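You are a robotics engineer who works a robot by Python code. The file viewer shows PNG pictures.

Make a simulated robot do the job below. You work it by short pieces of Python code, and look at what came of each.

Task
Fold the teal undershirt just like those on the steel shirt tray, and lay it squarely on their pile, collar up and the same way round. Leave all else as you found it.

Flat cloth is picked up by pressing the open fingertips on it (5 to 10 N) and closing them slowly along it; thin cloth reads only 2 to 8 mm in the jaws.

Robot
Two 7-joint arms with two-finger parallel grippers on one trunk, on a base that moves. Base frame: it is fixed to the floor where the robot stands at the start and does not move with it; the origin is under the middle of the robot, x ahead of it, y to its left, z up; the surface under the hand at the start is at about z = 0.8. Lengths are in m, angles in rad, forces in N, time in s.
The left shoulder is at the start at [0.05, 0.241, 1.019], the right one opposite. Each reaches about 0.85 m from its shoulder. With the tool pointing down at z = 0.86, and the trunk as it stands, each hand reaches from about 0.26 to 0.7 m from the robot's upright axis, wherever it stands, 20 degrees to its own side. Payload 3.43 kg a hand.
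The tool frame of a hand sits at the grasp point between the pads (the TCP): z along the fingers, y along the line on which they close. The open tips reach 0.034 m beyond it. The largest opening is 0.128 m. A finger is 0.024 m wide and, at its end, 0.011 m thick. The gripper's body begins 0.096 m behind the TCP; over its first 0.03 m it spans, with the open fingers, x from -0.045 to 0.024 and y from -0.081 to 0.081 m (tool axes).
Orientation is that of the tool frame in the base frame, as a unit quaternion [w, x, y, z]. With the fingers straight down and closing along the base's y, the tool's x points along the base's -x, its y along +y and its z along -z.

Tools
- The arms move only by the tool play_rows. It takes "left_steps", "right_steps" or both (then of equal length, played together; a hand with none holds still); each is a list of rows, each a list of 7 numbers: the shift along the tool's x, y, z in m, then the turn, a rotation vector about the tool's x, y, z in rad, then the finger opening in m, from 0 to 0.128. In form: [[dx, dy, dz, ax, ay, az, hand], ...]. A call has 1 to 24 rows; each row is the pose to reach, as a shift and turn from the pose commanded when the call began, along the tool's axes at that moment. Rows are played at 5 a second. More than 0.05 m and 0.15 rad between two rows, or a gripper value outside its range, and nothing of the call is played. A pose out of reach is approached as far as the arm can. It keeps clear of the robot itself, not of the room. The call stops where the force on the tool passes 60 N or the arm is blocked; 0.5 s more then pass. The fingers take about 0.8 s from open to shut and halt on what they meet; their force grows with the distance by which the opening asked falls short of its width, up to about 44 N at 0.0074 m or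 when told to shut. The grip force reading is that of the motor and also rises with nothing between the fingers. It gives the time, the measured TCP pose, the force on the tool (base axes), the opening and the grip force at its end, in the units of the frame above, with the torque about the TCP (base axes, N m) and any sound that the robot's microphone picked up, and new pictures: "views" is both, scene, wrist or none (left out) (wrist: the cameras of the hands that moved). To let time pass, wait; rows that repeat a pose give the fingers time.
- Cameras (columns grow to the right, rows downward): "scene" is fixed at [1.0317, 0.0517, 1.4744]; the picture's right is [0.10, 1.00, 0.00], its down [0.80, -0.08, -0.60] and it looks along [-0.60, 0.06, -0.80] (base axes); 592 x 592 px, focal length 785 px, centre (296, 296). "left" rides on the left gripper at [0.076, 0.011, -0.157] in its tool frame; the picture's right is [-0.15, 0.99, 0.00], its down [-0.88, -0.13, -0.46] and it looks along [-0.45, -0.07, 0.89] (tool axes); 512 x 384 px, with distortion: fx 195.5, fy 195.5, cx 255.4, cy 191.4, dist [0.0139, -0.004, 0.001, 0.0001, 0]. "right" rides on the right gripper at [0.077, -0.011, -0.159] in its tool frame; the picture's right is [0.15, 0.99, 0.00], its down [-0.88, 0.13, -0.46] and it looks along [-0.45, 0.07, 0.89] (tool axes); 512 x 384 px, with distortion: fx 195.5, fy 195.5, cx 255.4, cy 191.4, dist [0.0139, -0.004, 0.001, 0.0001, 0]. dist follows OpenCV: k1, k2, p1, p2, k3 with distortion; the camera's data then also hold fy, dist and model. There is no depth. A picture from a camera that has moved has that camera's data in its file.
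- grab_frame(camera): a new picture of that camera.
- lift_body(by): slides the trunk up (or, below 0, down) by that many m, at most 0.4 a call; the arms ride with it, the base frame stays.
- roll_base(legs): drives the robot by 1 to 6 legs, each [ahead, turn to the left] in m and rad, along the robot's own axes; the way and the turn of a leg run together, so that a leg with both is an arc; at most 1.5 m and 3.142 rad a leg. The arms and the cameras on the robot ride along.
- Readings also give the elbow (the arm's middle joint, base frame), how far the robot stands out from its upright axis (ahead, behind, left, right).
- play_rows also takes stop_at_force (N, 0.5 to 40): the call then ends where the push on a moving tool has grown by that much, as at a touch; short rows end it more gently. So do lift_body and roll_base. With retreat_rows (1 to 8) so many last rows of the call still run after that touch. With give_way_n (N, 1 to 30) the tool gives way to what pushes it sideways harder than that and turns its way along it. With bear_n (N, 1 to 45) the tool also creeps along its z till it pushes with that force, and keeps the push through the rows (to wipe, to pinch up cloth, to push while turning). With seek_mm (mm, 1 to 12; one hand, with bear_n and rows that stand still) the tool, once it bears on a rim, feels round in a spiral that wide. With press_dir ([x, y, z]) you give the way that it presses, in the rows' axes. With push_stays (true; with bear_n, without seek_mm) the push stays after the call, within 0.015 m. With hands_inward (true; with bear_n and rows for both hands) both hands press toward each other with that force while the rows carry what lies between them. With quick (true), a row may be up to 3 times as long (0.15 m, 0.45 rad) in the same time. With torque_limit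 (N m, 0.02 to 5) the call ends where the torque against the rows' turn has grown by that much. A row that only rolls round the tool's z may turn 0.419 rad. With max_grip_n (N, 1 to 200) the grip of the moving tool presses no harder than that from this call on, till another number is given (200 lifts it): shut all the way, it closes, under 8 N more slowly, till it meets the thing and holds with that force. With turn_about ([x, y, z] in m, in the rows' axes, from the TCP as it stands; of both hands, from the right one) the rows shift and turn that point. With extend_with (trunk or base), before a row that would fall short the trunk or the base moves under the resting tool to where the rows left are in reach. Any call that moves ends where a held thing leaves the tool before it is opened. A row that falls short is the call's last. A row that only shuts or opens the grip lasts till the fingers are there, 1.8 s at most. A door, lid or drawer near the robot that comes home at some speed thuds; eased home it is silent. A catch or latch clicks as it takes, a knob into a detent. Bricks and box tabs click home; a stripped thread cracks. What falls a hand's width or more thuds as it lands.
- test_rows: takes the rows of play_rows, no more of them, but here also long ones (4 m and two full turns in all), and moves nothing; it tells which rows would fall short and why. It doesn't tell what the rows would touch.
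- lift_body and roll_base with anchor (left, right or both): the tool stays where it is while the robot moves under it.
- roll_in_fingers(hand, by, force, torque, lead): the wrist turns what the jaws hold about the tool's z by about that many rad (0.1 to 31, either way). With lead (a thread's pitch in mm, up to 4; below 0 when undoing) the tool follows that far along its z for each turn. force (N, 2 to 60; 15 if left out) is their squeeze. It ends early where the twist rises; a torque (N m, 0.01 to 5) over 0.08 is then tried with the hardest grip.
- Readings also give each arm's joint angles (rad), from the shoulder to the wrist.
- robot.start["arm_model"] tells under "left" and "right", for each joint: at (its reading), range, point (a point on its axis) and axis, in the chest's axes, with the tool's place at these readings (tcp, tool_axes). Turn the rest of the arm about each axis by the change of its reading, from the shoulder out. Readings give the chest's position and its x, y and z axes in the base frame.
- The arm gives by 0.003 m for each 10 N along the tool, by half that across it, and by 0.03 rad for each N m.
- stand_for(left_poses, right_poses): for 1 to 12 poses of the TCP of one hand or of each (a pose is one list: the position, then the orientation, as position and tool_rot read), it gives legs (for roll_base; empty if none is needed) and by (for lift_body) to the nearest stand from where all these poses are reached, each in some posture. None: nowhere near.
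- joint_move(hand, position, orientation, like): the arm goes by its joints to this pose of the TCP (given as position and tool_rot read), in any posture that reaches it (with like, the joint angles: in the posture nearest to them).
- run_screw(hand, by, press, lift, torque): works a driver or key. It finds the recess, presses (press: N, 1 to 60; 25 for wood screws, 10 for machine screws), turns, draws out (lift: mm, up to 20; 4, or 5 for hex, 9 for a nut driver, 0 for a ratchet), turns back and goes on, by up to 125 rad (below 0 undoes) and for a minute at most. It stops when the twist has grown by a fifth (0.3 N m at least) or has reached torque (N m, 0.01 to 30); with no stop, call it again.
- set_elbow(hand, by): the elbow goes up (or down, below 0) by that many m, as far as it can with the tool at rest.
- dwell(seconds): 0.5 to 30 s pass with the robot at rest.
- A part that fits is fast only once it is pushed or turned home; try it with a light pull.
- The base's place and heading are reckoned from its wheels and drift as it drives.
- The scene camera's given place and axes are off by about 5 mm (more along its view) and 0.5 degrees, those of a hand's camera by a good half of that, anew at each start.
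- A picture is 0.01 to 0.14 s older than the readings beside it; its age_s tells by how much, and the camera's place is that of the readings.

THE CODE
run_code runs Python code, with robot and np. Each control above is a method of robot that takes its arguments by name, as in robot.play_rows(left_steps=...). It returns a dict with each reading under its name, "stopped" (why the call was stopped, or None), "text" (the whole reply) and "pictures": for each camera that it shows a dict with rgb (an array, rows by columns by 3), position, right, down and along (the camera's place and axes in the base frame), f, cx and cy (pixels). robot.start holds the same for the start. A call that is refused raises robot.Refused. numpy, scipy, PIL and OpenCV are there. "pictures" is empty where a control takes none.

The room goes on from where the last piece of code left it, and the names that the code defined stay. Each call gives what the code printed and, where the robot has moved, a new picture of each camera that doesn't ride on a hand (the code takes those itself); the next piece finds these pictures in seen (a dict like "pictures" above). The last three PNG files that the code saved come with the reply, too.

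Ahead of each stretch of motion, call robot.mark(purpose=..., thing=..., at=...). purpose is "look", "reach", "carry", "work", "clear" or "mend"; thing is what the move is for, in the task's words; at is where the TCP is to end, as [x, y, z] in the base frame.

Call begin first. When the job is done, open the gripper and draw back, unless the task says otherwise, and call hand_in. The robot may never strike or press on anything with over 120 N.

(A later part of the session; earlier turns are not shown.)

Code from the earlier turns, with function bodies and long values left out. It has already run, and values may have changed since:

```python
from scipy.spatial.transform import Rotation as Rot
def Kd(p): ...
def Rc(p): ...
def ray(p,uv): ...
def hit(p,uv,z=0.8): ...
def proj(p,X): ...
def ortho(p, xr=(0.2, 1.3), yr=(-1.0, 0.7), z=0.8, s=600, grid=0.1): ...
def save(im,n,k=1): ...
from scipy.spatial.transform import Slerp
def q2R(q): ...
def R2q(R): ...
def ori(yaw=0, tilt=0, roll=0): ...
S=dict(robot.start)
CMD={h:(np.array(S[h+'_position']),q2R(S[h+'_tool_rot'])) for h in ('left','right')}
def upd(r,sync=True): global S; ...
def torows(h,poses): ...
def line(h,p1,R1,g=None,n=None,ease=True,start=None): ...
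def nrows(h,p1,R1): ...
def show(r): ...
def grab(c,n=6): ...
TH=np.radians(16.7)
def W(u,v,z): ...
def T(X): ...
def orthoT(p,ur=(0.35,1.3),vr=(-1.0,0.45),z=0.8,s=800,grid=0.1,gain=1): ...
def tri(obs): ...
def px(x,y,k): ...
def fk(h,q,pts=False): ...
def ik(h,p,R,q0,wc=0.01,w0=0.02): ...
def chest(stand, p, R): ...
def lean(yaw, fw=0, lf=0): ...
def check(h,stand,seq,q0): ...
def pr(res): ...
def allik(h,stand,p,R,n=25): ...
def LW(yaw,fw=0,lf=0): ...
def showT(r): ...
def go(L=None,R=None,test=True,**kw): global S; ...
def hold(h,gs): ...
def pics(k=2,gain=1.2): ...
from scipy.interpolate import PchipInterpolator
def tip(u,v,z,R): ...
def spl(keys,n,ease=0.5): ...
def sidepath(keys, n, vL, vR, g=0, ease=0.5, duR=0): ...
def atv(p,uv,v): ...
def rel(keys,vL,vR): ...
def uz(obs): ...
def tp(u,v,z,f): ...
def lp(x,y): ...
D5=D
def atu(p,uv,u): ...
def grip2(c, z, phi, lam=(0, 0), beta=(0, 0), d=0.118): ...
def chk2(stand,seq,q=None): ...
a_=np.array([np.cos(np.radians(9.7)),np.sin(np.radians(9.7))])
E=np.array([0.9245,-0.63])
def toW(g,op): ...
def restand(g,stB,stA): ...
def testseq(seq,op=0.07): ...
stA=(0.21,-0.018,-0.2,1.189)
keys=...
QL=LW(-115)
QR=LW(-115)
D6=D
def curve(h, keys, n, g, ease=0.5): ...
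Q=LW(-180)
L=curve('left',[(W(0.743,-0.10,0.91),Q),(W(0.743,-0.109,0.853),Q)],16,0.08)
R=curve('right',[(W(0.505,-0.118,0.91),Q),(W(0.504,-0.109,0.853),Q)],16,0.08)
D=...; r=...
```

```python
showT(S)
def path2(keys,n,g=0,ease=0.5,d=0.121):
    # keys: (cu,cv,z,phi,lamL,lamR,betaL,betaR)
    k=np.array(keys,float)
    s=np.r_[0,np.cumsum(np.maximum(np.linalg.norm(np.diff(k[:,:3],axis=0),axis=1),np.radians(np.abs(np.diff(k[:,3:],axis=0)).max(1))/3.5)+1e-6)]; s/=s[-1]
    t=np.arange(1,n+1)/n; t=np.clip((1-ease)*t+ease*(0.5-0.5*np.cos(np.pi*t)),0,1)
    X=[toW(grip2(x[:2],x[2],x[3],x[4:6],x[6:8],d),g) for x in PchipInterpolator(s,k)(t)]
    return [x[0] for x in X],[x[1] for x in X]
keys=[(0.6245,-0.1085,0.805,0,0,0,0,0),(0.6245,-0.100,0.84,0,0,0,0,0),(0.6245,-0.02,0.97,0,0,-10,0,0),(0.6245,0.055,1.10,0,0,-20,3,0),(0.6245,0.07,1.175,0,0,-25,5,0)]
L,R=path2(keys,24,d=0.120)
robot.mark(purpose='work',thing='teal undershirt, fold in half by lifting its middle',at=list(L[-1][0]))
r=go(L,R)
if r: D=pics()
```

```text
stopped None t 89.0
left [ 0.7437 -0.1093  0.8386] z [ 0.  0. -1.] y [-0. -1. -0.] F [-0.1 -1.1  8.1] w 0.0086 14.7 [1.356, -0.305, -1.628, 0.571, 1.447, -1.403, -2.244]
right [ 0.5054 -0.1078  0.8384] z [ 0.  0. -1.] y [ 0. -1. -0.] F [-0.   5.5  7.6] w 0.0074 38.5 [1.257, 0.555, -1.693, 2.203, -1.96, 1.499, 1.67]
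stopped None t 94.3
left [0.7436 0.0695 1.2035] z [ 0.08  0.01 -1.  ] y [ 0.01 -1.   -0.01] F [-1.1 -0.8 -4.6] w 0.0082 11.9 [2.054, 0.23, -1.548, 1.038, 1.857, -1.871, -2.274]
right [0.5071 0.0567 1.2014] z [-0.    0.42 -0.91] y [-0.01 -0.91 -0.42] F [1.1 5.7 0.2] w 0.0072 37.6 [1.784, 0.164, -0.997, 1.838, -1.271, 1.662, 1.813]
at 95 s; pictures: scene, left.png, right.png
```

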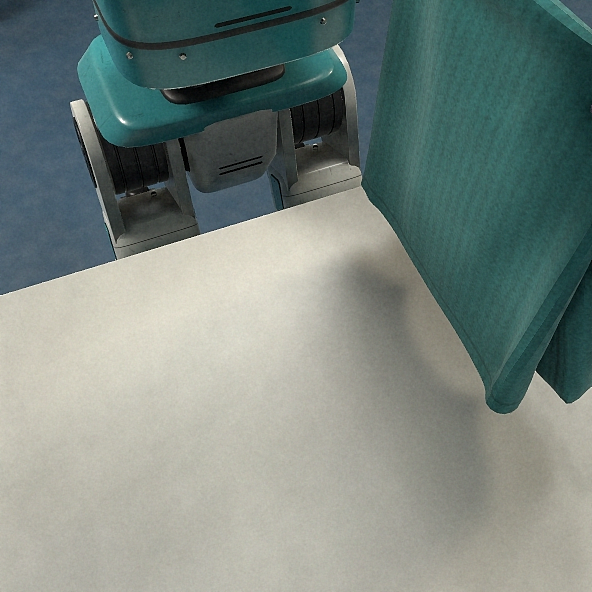

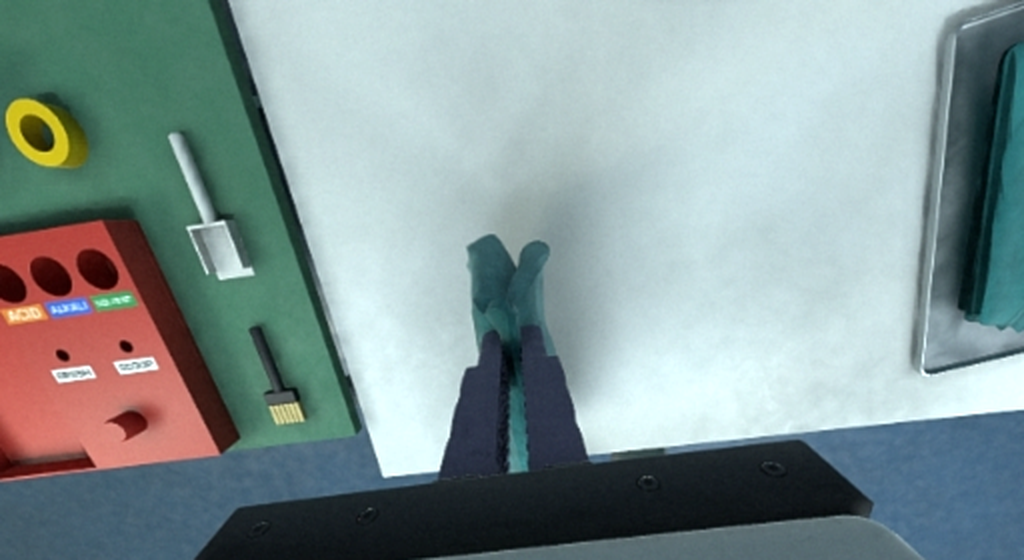

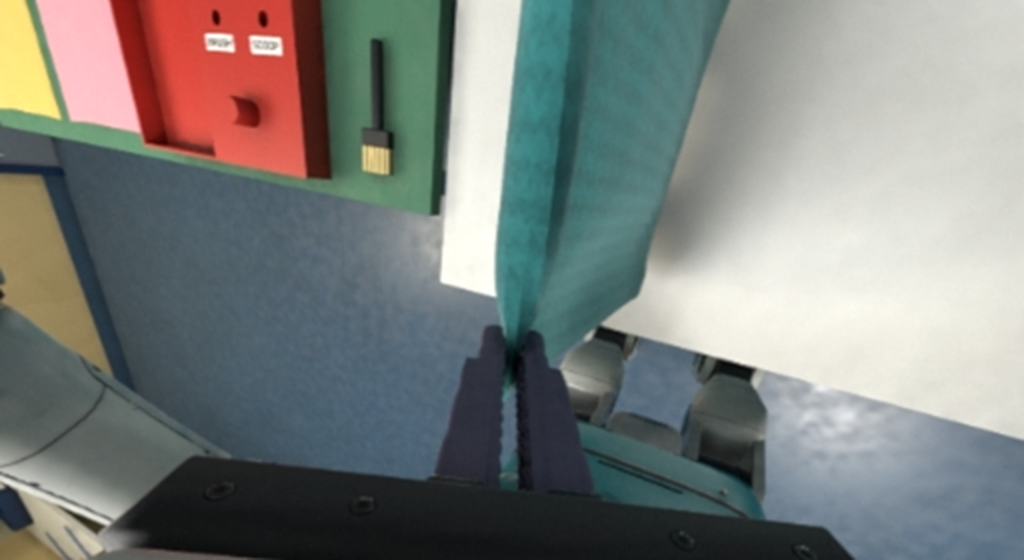

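```python
D7=D
for n,o in {'hem far':[(D['scene'],(503,412)),(D['left'],px(540,243,2))],'shoulder far':[(D['scene'],(570,402)),(D['left'],px(490,236,2))],'hem near':[(D['scene'],(363,187)),(D['right'],px(642,292,2))]}.items():
    X,e=tri(o); print(n,T(X).round(3),round(e,4))
save(np.clip(D['scene']['rgb'][0:440,330:592]*2.0,0,255).astype(np.uint8),'a.png',2.5)
save(np.clip(D['left']['rgb'][100:200,205:305]*2.0,0,255).astype(np.uint8),'b.png',8)
print(T(S['chest position']),S['robot x, y, heading'])
base=[grip2((0.64,0.03),1.19,45,(20,10),(3,0)),grip2((0.64,-0.018),1.21,92,(30,30))]
for ah in (0.30,0.33,0.36,0.39):
    for lam in (5,15,25):
        print(ah,lam,testseq(base+[grip2((0.21+ah,-0.018),1.19,92,(lam,lam))],0)[:130])
```

```text
hem far [0.776 0.036 0.885] 0.0009
shoulder far [0.792 0.092 0.89 ] 0.0013
hem near [0.498 0.035 0.894] 0.0006
[ 0.21017558 -0.0180578   1.1878    ] [0.2074, 0.0394, 0.288]
0.3 5 every row is in reach
0.3 15 every row is in reach
0.3 25 every row is in reach
0.33 5 every row is in reach
0.33 15 every row is in reach
0.33 25 every row is in reach
0.36 5 every row is in reach
0.36 15 every row is in reach
0.36 25 every row is in reach
0.39 5 every row is in reach
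0.39 15 every row is in reach
0.39 25 every row is in reach
at 95 s; pictures: scene, a.png, b.png
```

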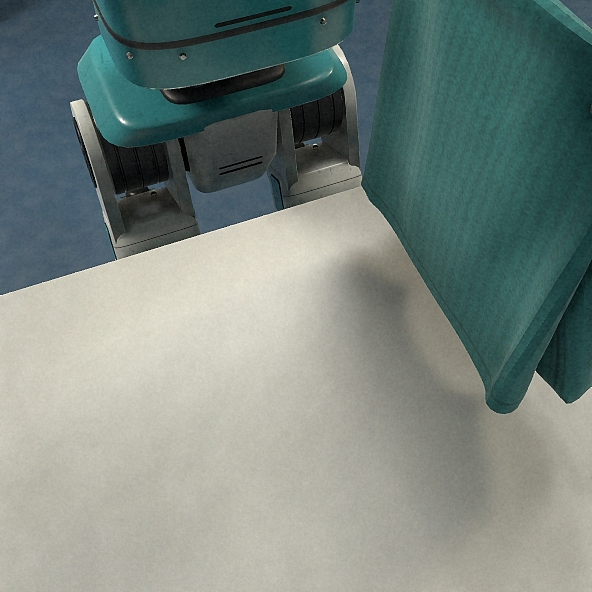

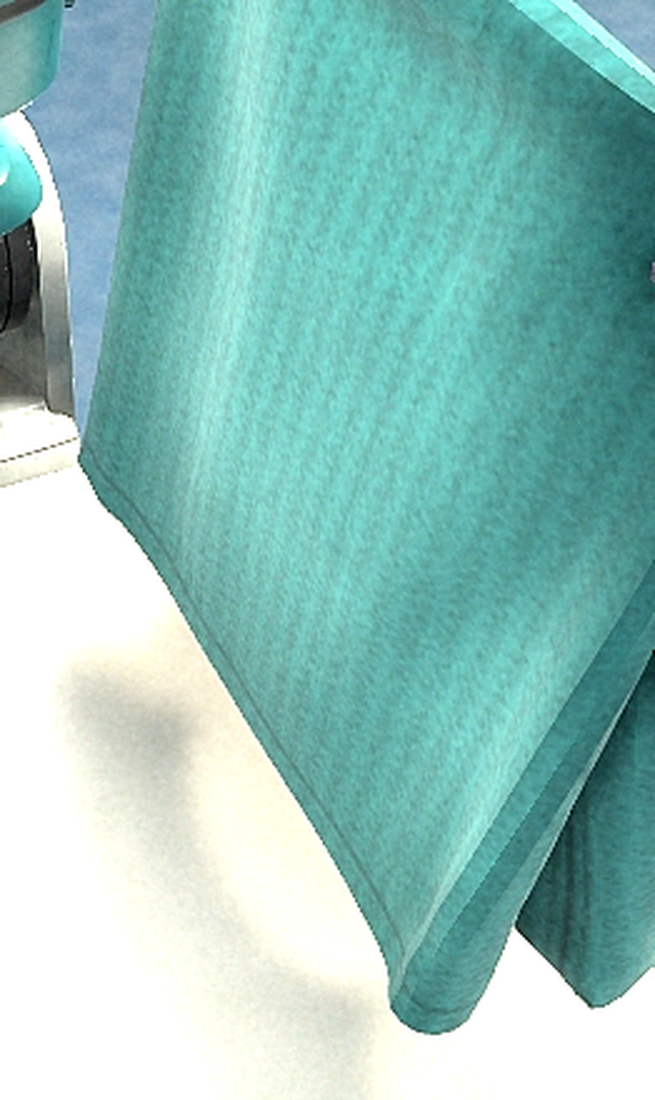

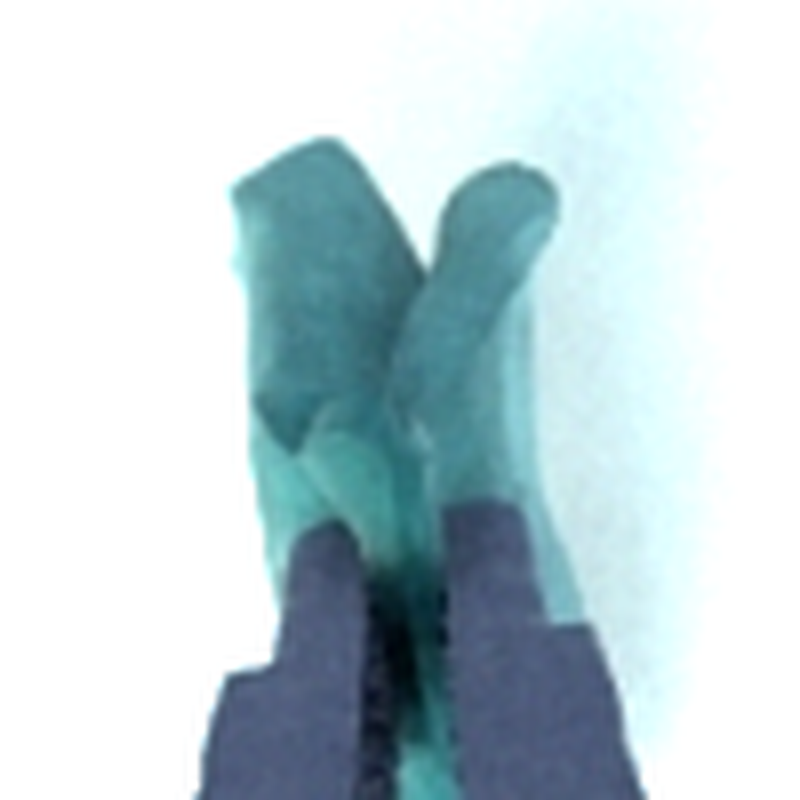

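```python
for z in (0.06,0.1):
    print('R wheel',(T(hit(D5['right'],[px(352,90,2),px(440,112,2),px(395,120,2),px(395,80,2)],z))-[0.21,-0.018,0]).round(3).tolist())
    print('L wheel',(T(hit(D5['left'],[px(367,248,2),px(443,236,2),px(405,230,2)],z))-[0.21,-0.018,0]).round(3).tolist())
def sim(st,legs):
    u,v,h=st[0],st[1],np.radians(st[2]); tr=[]
    for s,t in legs:
        for i in range(40):
            h+=t/80; u+=s/40*np.cos(h); v+=s/40*np.sin(h); h+=t/80; tr.append((u,v,h))
    return np.array(tr)
legs=[[-0.20,-np.pi/2],[0.66,0],[0.22,np.radians(96)]]
tr=sim((0.21,-0.018,-0.2),legs); print(tr[[39,79,119]].round(3))
hip=[(u+x*np.cos(h)-y*np.sin(h)) for u,v,h in tr for x in (-0.08,0.08) for y in (-0.2,0.2)]; print('max hip u',max(hip))
for stB in [(0.275,-0.69,6,1.188),(0.275,-0.67,5,1.188)]:
    seq=base+[restand(g,stB,stA) for g in [grip2(E-0.37*a_,1.16,99.7,(15,15)),grip2(E-0.30*a_,1.11,99.7,(12,12)),grip2(E-0.16*a_,0.995,99.7,(5,5)),grip2(E-0.02*a_,0.855,99.7,(0,0)),grip2(E+0.02*a_,0.88,99.7,(12,12))]]
    print(stB,testseq(seq,0))
```

```text
R wheel [[-0.148, -0.177, 0.06], [0.066, -0.19, 0.06], [-0.044, -0.223, 0.06], [-0.045, -0.142, 0.06]]
L wheel [[-0.151, 0.196, 0.06], [0.072, 0.197, 0.06], [-0.03, 0.227, 0.06]]
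R wheel [[-0.134, -0.182, 0.1], [0.073, -0.195, 0.1], [-0.034, -0.226, 0.1], [-0.034, -0.148, 0.1]]
L wheel [[-0.136, 0.199, 0.1], [0.079, 0.2, 0.1], [-0.019, 0.229, 0.1]]
[[ 0.083  0.11  -1.574]
 [ 0.081 -0.55  -1.574]
 [ 0.225 -0.681  0.101]]
max hip u 0.3251925735740443
(0.275, -0.69, 6, 1.188) left hand would fall short: row 3 (row 3: the arm would meet the robot's body; short by 0.022 m and 0.035 rad; another posture of the arm reaches the last pose; with extend_with the robot looks for a place from which the rows are in reach)
(0.275, -0.67, 5, 1.188) left hand would fall short: row 3 (row 3: the arm would meet the robot's body; short by 0.04 m and 0.07 rad; another posture of the arm reaches the last pose; with extend_with the robot looks for a place from which the rows are in reach)
at 95 s; pictures: scene
```

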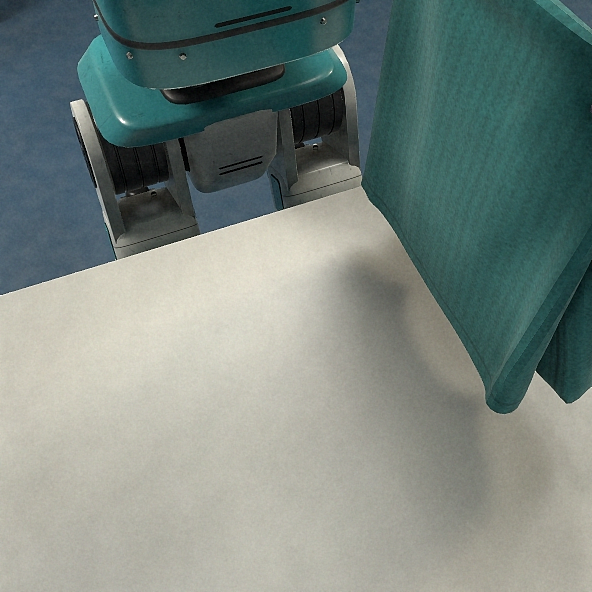

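```python
ims=[orthoT(p,(-1.3,0.7),(-1.6,0.9),0.0,250,0.25,1.5) for p in (D5['right'],D5['left'],D6['right'],D7['right'])]
save(np.vstack([np.hstack(ims[:2]),np.hstack(ims[2:])]),'a.png')
base=[grip2((0.635,0.04),1.19,45,(15,5),(3,0)),grip2((0.585,-0.03),1.205,94,(20,20))]
s1=(0.195,-0.661,3,1.188); s2=(0.30,-0.655,3,1.188)
seq=base+[restand(g,s1,stA) for g in [grip2(E-0.375*a_,1.16,99.7,(18,18)),grip2(E-0.30*a_,1.11,99.7,(12,12)),grip2(E-0.16*a_,0.995,99.7,(5,5))]]
seq+=[restand(g,s2,stA) for g in [grip2(E-0.16*a_,0.995,99.7,(5,5)),grip2(E-0.02*a_,0.855,99.7,(-8,-8)),grip2(E+0.02*a_,0.88,99.7,(5,5))]]
print(testseq(seq,0))
```

```text
right hand would fall short: row 7 (row 7: the arm is stretched; short by 0.012 m and 0.017 rad; another posture of the arm reaches the last pose; with extend_with the robot looks for a place from which the rows are in reach)
at 95 s; pictures: scene, a.png
```

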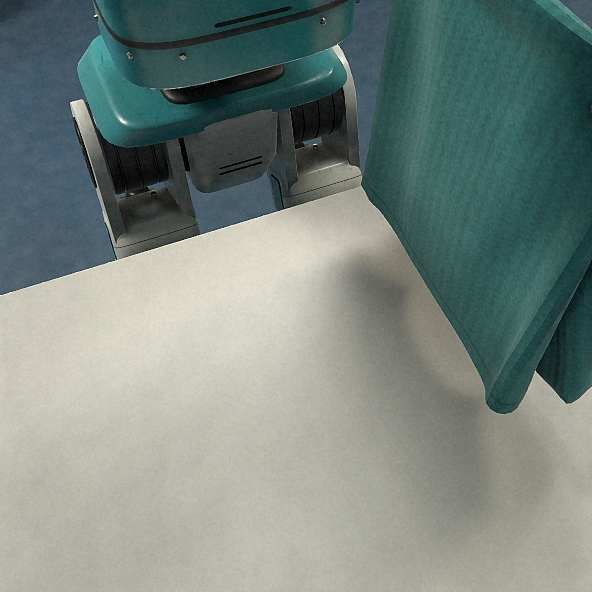

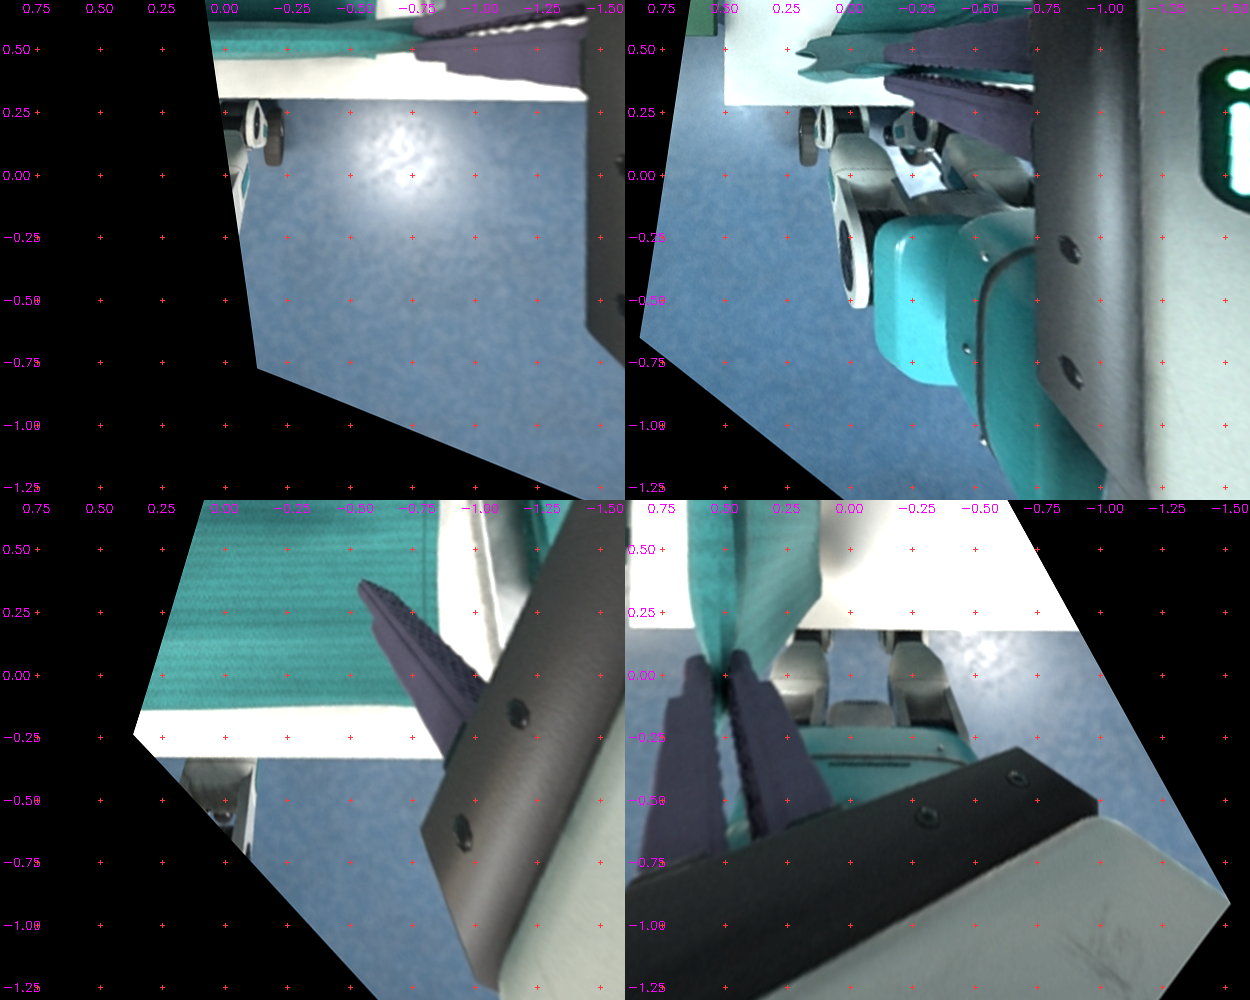

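```python
keys=[(0.6245,0.07,1.175,0,0,-25,5,0),(0.635,0.04,1.19,45,15,5,3,0),(0.585,-0.04,1.205,96,20,20,0,0)]
L,R=path2(keys,24,d=0.120,ease=0.8)
robot.mark(purpose='carry',thing='teal undershirt, to the pile on the steel shirt tray',at=list(L[-1][0]))
r=go(L,R)
if r:
    D8={c:grab(c,3) for c in ('left','right','scene')}
    save(np.clip(D8['scene']['rgb']*1.5,0,255).astype(np.uint8),'a.png',1.6)
    save(np.clip(np.vstack([D8['left']['rgb'][:260],D8['right']['rgb'][:260]])*1.3,0,255).astype(np.uint8),'b.png',2)
```

```text
stopped None t 100.6
left [0.5633 0.0769 1.2329] z [ 0.33  0.04 -0.94] y [0.94 0.1  0.34] F [-0.  -0.1 -3.3] w 0.008 10.7 [2.429, 0.525, -1.553, 1.925, 2.084, -1.714, -0.035]
right [ 0.588  -0.1598  1.2328] z [ 0.34  0.03 -0.94] y [0.94 0.09 0.34] F [-0.3  2.7  1.5] w 0.0069 37.1 [2.295, 0.693, -1.457, 1.943, -1.152, 1.754, -0.358]
at 101 s; pictures: scene, a.png, b.png
```

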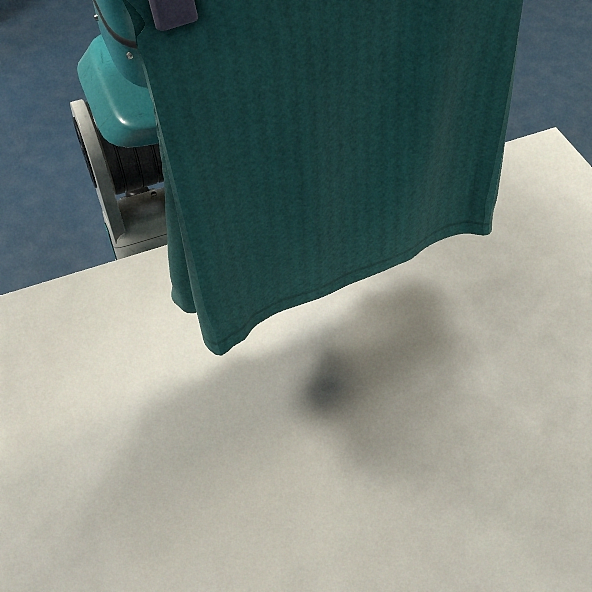

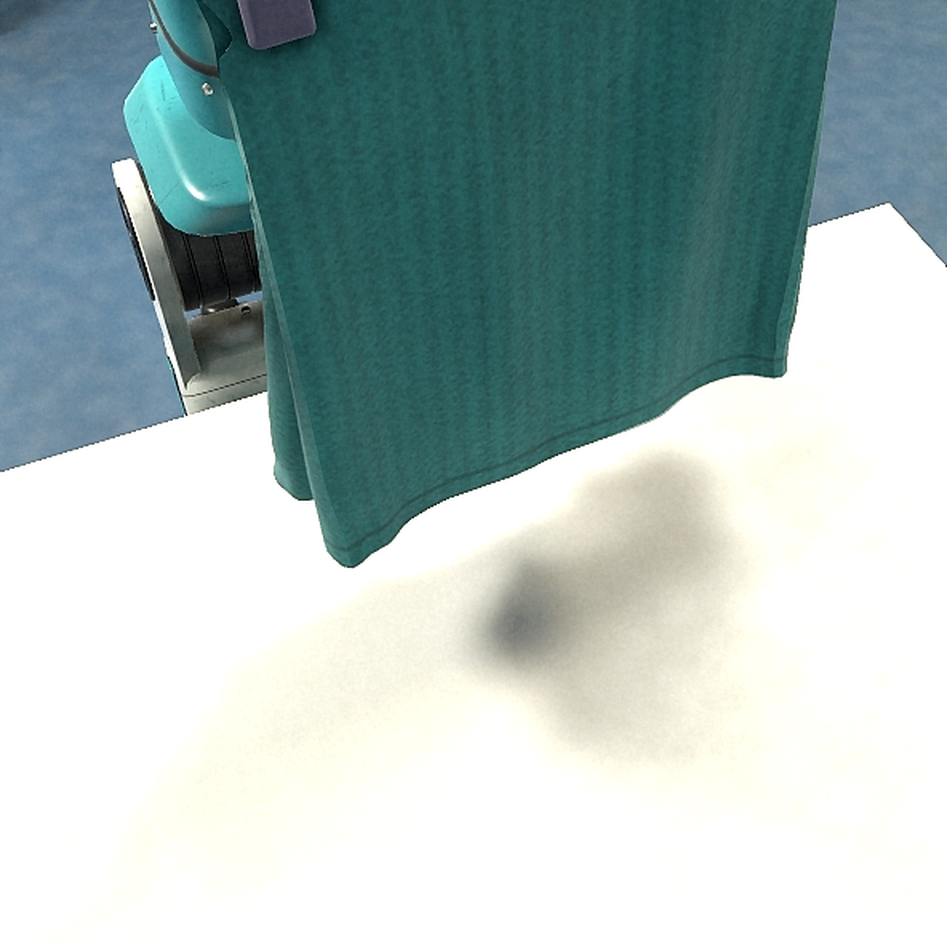

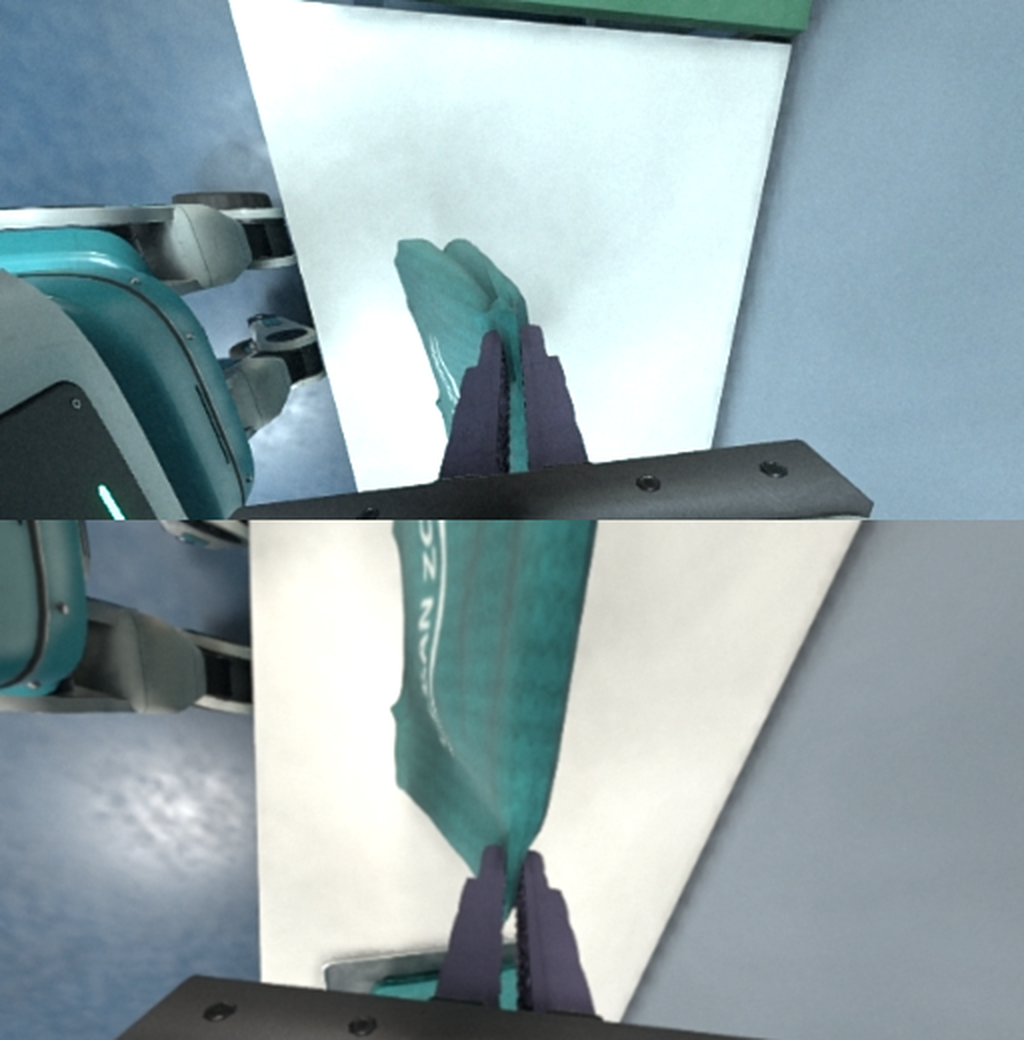

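```python
ch=T(S['chest position']); ca=np.array(S['chest axes']); print(ch,ca)
hd=np.degrees(S['robot x, y, heading'][2]-TH)
legs=[[-0.20,-np.pi/2],[0.655,0],[0.172,np.radians(93.2)]]
print(sim((ch[0],ch[1],hd),legs)[[39,79,119]].round(3))
robot.mark(purpose='carry',thing='teal undershirt, to the pile on the steel shirt tray',at=list(W(0.54,-0.54,1.233)))
r=robot.roll_base(legs=legs); upd(r); showT(r); print(T(r['chest position']),np.degrees(r['robot x, y, heading'][2]-TH)); print(r['text'][-300:])
D=pics(2.5)
```

```text
[ 0.21011811 -0.01824936  1.1878    ] [[ 9.598e-01  2.808e-01 -2.000e-04]
 [-2.808e-01  9.598e-01  0.000e+00]
 [ 2.000e-04  0.000e+00  1.000e+00]]
[[ 0.083  0.11  -1.574]
 [ 0.081 -0.545 -1.574]
 [ 0.192 -0.651  0.052]]
stopped None t 112.7
left [ 0.4996 -0.5637  1.2329] z [ 0.33  0.04 -0.94] y [0.94 0.09 0.33] F [-0.6  0.2 -3.3] w 0.0078 10.9 [2.426, 0.522, -1.552, 1.922, 2.084, -1.716, -0.031]
right [ 0.5214 -0.7997  1.2329] z [ 0.34  0.03 -0.94] y [0.94 0.09 0.34] F [0.1 2.1 0.5] w 0.0067 36.0 [2.293, 0.691, -1.454, 1.941, -1.152, 1.756, -0.36]
[ 0.14503501 -0.65416853  1.1878    ] -1.3447310904939347
 [0.669, -0.928, 1.356]
trunk travel left (down, up): [-0.359, 0.042]
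robot x, y, heading: [0.3287, -0.5837, 0.268]
stands out: [0.41, 0.28, 0.43, 0.48]
chest position: [0.3269, -0.5849, 1.1878]
chest axes: [[0.963, 0.2695, -0.0002], [-0.2695, 0.963, 0.0003], [0.0003, -0.0002, 1.0]]
cut short: leg 1
at 114 s; pictures: scene, left.png, right.png
```

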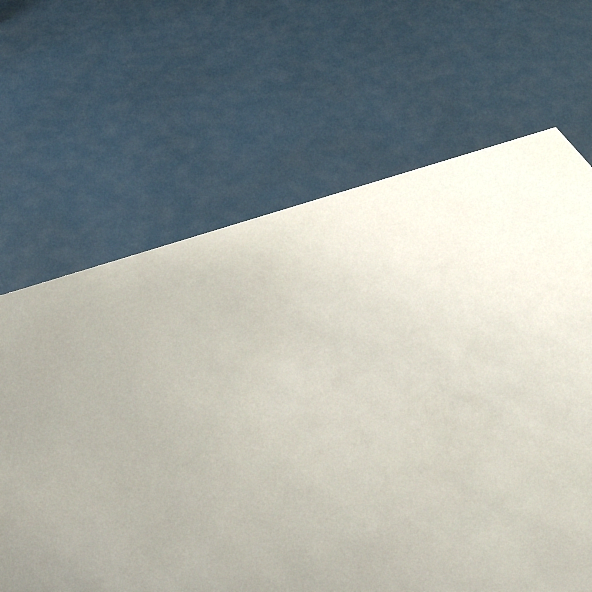

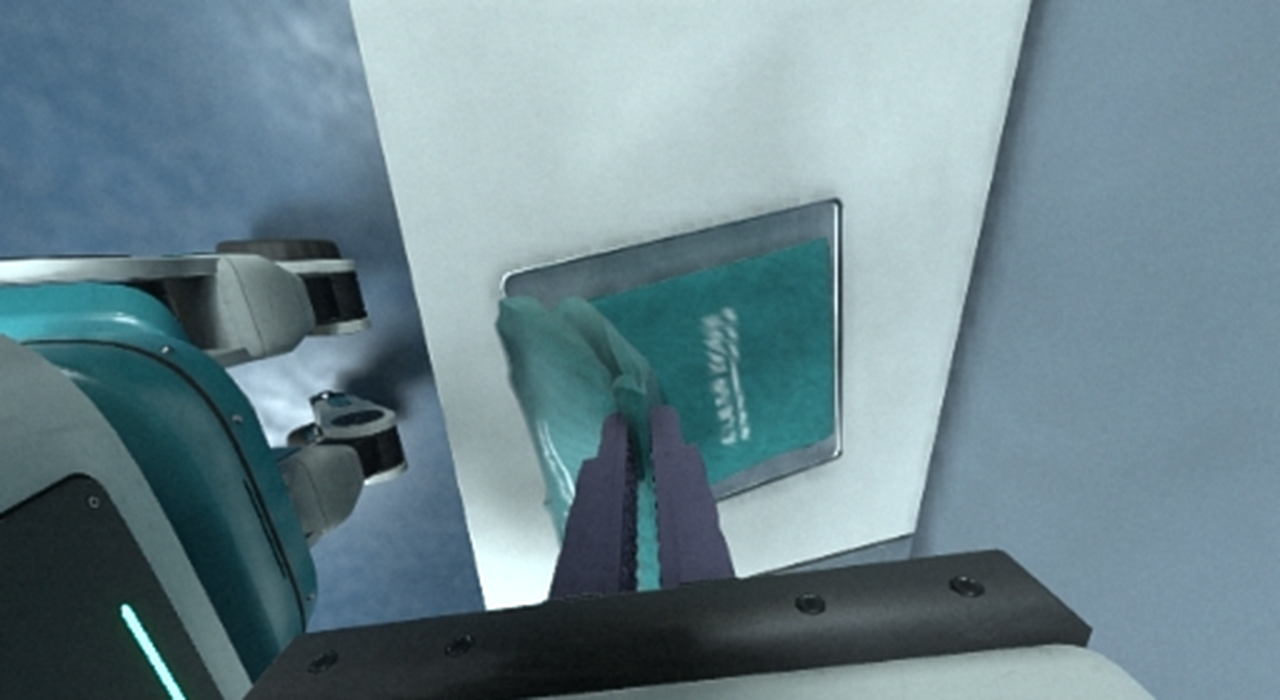

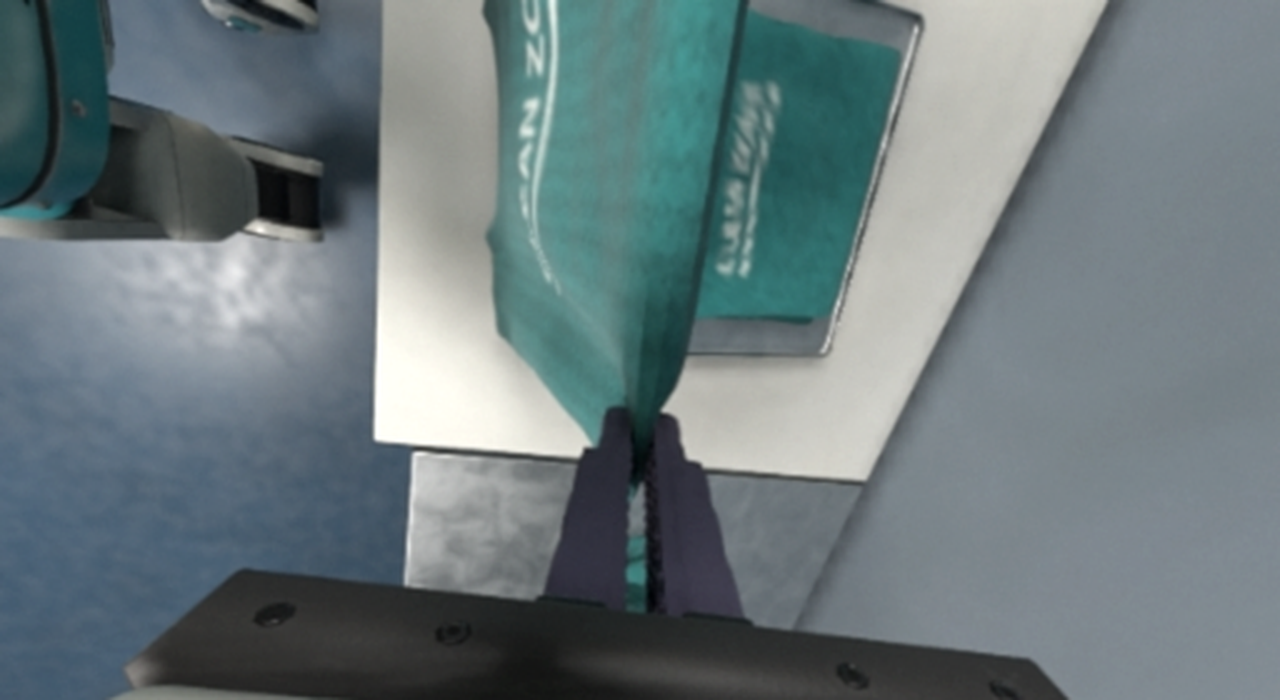

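```python
print(r['text'])
D9=D
save(np.hstack([orthoT(D['left'],(0.35,1.02),(-0.92,-0.42),0.833,1400,0.05,1.3),orthoT(D['right'],(0.35,1.02),(-0.92,-0.42),0.833,1400,0.05,1.3)]),'a.png')
for n,o in {'pile far left':[(D['left'],px(827,238,2.5)),(D['right'],px(898,47,2.5))],'pile far right':[(D['left'],px(832,437,2.5)),(D['right'],px(831,318,2.5))],
 'tray far left':[(D['left'],px(841,199,2.5)),(D['right'],px(924,15,2.5))],'tray far right':[(D['left'],px(841,457,2.5)),(D['right'],px(829,356,2.5))],
 'table far right':[(D['left'],px(914,533,2.5)),(D['right'],px(866,481,2.5))],
 'line l':[(D['left'],px(732,309,2.5)),(D['right'],px(775,85,2.5))],'line r':[(D['left'],px(745,438,2.5)),(D['right'],px(744,275,2.5))]}.items():
    X,e=tri(o); print(n,T(X).round(3),round(e,4))
print('edge',T(hit(D['left'],[px(351,0,2.5),px(485,608,2.5)],0.8)).round(3),T(hit(D['right'],[px(383,0,2.5),px(374,440,2.5)],0.8)).round(3))
```

```text
t: 112.7
left_position: [0.6405, -0.3964, 1.2329]
left_tool_rot: [0.091, 0.549, 0.819, 0.143]
left_ft_force: [-0.6, 0.0, -3.3]
left_moment: [-0.42, -0.09, 0.4]
left_grip_width: 0.0078
left_finger_force: 10.9
left_joint angles: [2.426, 0.522, -1.552, 1.922, 2.084, -1.716, -0.031]
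left_elbow: [0.449, -0.158, 1.398]
right_position: [0.7292, -0.6161, 1.2329]
right_tool_rot: [0.098, 0.551, 0.816, 0.141]
right_ft_force: [-0.5, 2.0, 0.5]
right_moment: [-0.78, 0.01, -0.59]
right_grip_width: 0.0067
right_finger_force: 36.0
right_joint angles: [2.293, 0.691, -1.454, 1.941, -1.152, 1.756, -0.36]
right_elbow: [0.669, -0.928, 1.356]
trunk travel left (down, up): [-0.359, 0.042]
robot x, y, heading: [0.3287, -0.5837, 0.268]
stands out: [0.41, 0.28, 0.43, 0.48]
chest position: [0.3269, -0.5849, 1.1878]
chest axes: [[0.963, 0.2695, -0.0002], [-0.2695, 0.963, 0.0003], [0.0003, -0.0002, 1.0]]
cut short: leg 1
pile far left [ 0.874 -0.49   0.845] 0.0003
pile far right [ 0.929 -0.754  0.834] 0.0031
tray far left [ 0.906 -0.448  0.824] 0.0016
tray far right [ 0.976 -0.805  0.805] 0.0035
table far right [ 1.192 -1.012  0.783] 0.0034
line l [ 0.749 -0.559  0.843] 0.0004
line r [ 0.783 -0.73   0.833] 0.0021
edge [[ 0.41  -0.29   0.8  ]
 [ 0.402 -0.924  0.8  ]] [[ 0.402 -0.603  0.8  ]
 [ 0.397 -0.994  0.8  ]]
at 114 s; pictures: a.png
```

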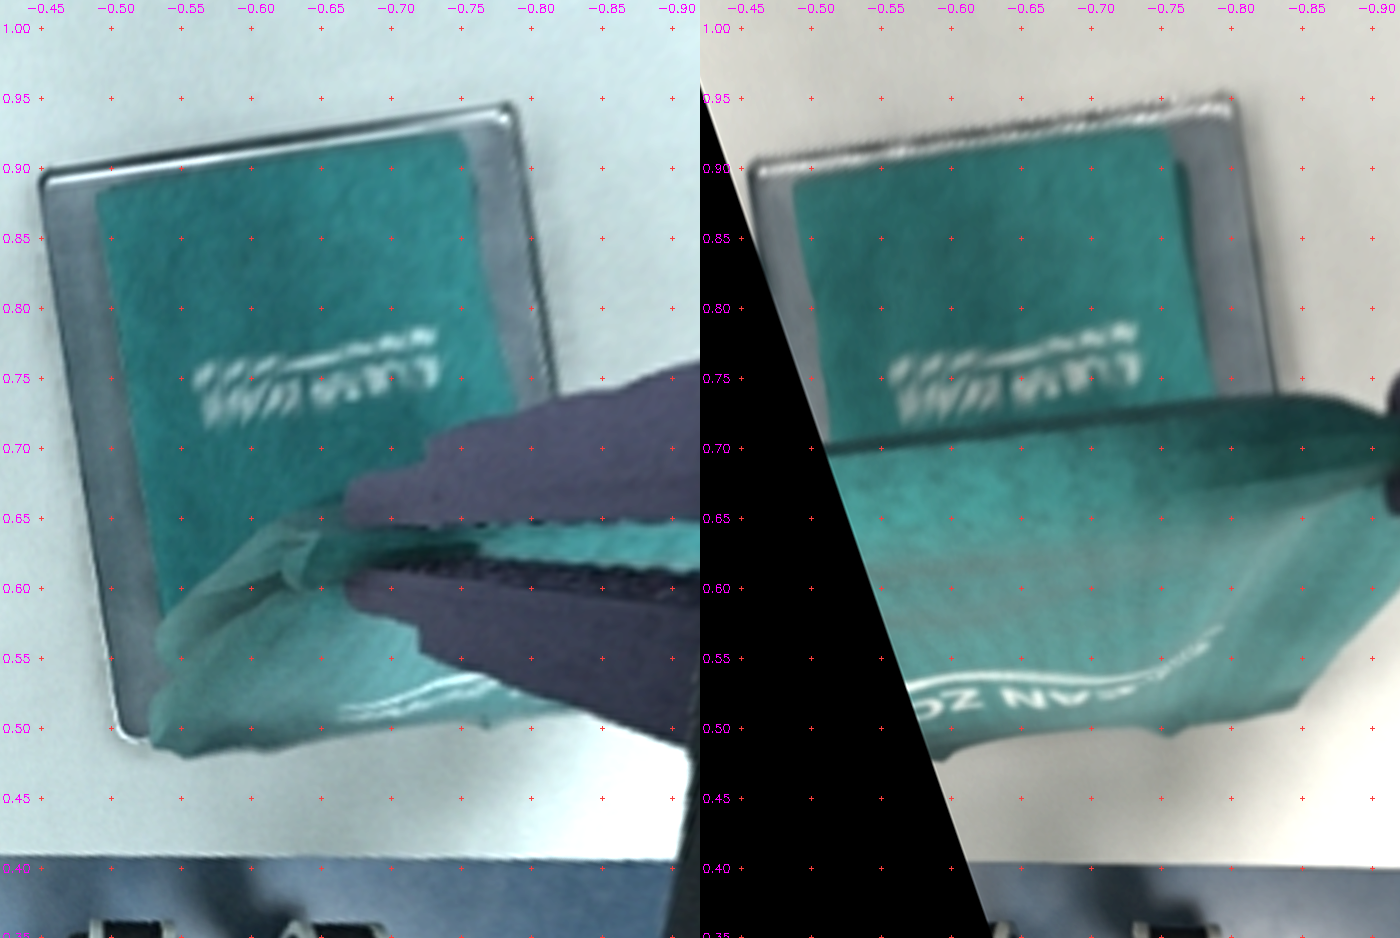

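```python
def relgrip(X,c=np.array([0.587,-0.04]),phi=96):
    X=np.atleast_2d(X); a=np.array([np.sin(np.radians(phi)),-np.cos(np.radians(phi))]); b=np.array([-a[1],a[0]])
    return np.c_[(X[:,:2]-c)@a,(X[:,:2]-c)@b,X[:,2]].round(3).tolist()
X,e=tri([(D8['scene'],(490,234)),(D8['left'],px(458,240,2))]); print('hem left',relgrip(T(X)),e)
print('hem line',relgrip(T(hit(D8['scene'],[(220,353),(260,320),(350,284),(420,254),(450,236),(490,234)],0.917))))
print('shoulder right',relgrip(T(hit(D8['scene'],[(174,298),(190,312)],0.917))))
X,e=tri([(D8['scene'],(174,298)),(D8['right'],px(398,787-520,2))]); print('shoulder right',relgrip(T(X)),e)
X,e=tri([(D8['left'],px(437,402,2)),(D8['right'],px(392,708-520,2))]); print('collar right',relgrip(T(X)),e)
c9=np.array([0.5218,-0.6807])
print('collar tips',relgrip(T(hit(D9['right'],[px(486,237,2.5),px(484,12,2.5)],0.875)),c9,95.3))
print('shoulder left',relgrip(T(hit(D9['left'],[px(498,322,2.5),px(515,297,2.5),px(572,298,2.5)],0.917)),c9,95.3))
```

```text
hem left [[0.041, 0.15, 0.907]] 0.001759012392573777
hem line [[0.048, -0.136, 0.917], [0.033, -0.091, 0.917], [0.037, -0.002, 0.917], [0.037, 0.073, 0.917], [0.032, 0.11, 0.917], [0.048, 0.144, 0.917]]
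shoulder right [[-0.024, -0.147, 0.917], [-0.003, -0.141, 0.917]]
shoulder right [[-0.03, -0.147, 0.91]] 0.0008060291399180539
collar right [[-0.03, -0.07, 0.861]] 0.0020839344613576786
collar tips [[-0.038, -0.07, 0.875], [-0.039, 0.081, 0.875]]
shoulder left [[-0.032, 0.143, 0.917], [-0.013, 0.161, 0.917], [0.037, 0.151, 0.917]]
at 114 s; pictures: none, as the robot has not moved
```

```python
PH=9.5; a_=np.array([np.cos(np.radians(PH)),np.sin(np.radians(PH))]); b_=np.array([-a_[1],a_[0]]); E=np.array([0.908,-0.622])
def pk(x,z,lam,lat=-0.003,phi=None): 
    c=E-x*a_+lat*b_; return (c[0],c[1],z,90+PH if phi is None else phi,lam,lam,0,0)
keys=[(0.5218,-0.6807,1.203,95.3,20,20,0,0),pk(0.392,1.155,19),pk(0.372,1.122,18),pk(0.318,1.106,16),pk(0.25,1.066,13),pk(0.175,1.003,10)]
L,R=path2(keys,24,d=0.120,ease=0.4)
robot.mark(purpose='carry',thing='teal undershirt, lay it on the pile',at=list(L[-1][0]))
r=go(L,R)
if r:
    D=pics(2.5,1.3)
    save(np.hstack([orthoT(D['left'],(0.40,1.02),(-0.92,-0.42),0.84,1400,0.05,1.3),orthoT(D['right'],(0.40,1.02),(-0.92,-0.42),0.84,1400,0.05,1.3)]),'a.png')
```

```text
stopped None t 120.1
left [ 0.7098 -0.5364  1.0363] z [ 0.17  0.03 -0.98] y [0.97 0.16 0.18] F [-1.2 -0.9 -1.9] w 0.0078 10.9 [1.918, 0.414, -1.845, 1.393, 1.745, -1.428, -0.449]
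right [ 0.7497 -0.7729  1.0373] z [ 0.17  0.03 -0.98] y [0.97 0.16 0.18] F [0.2 4.3 0.9] w 0.0067 35.9 [1.784, 0.316, -1.672, 1.126, -1.475, 1.48, -0.944]
at 120 s; pictures: scene, left.png, right.png, a.png
```

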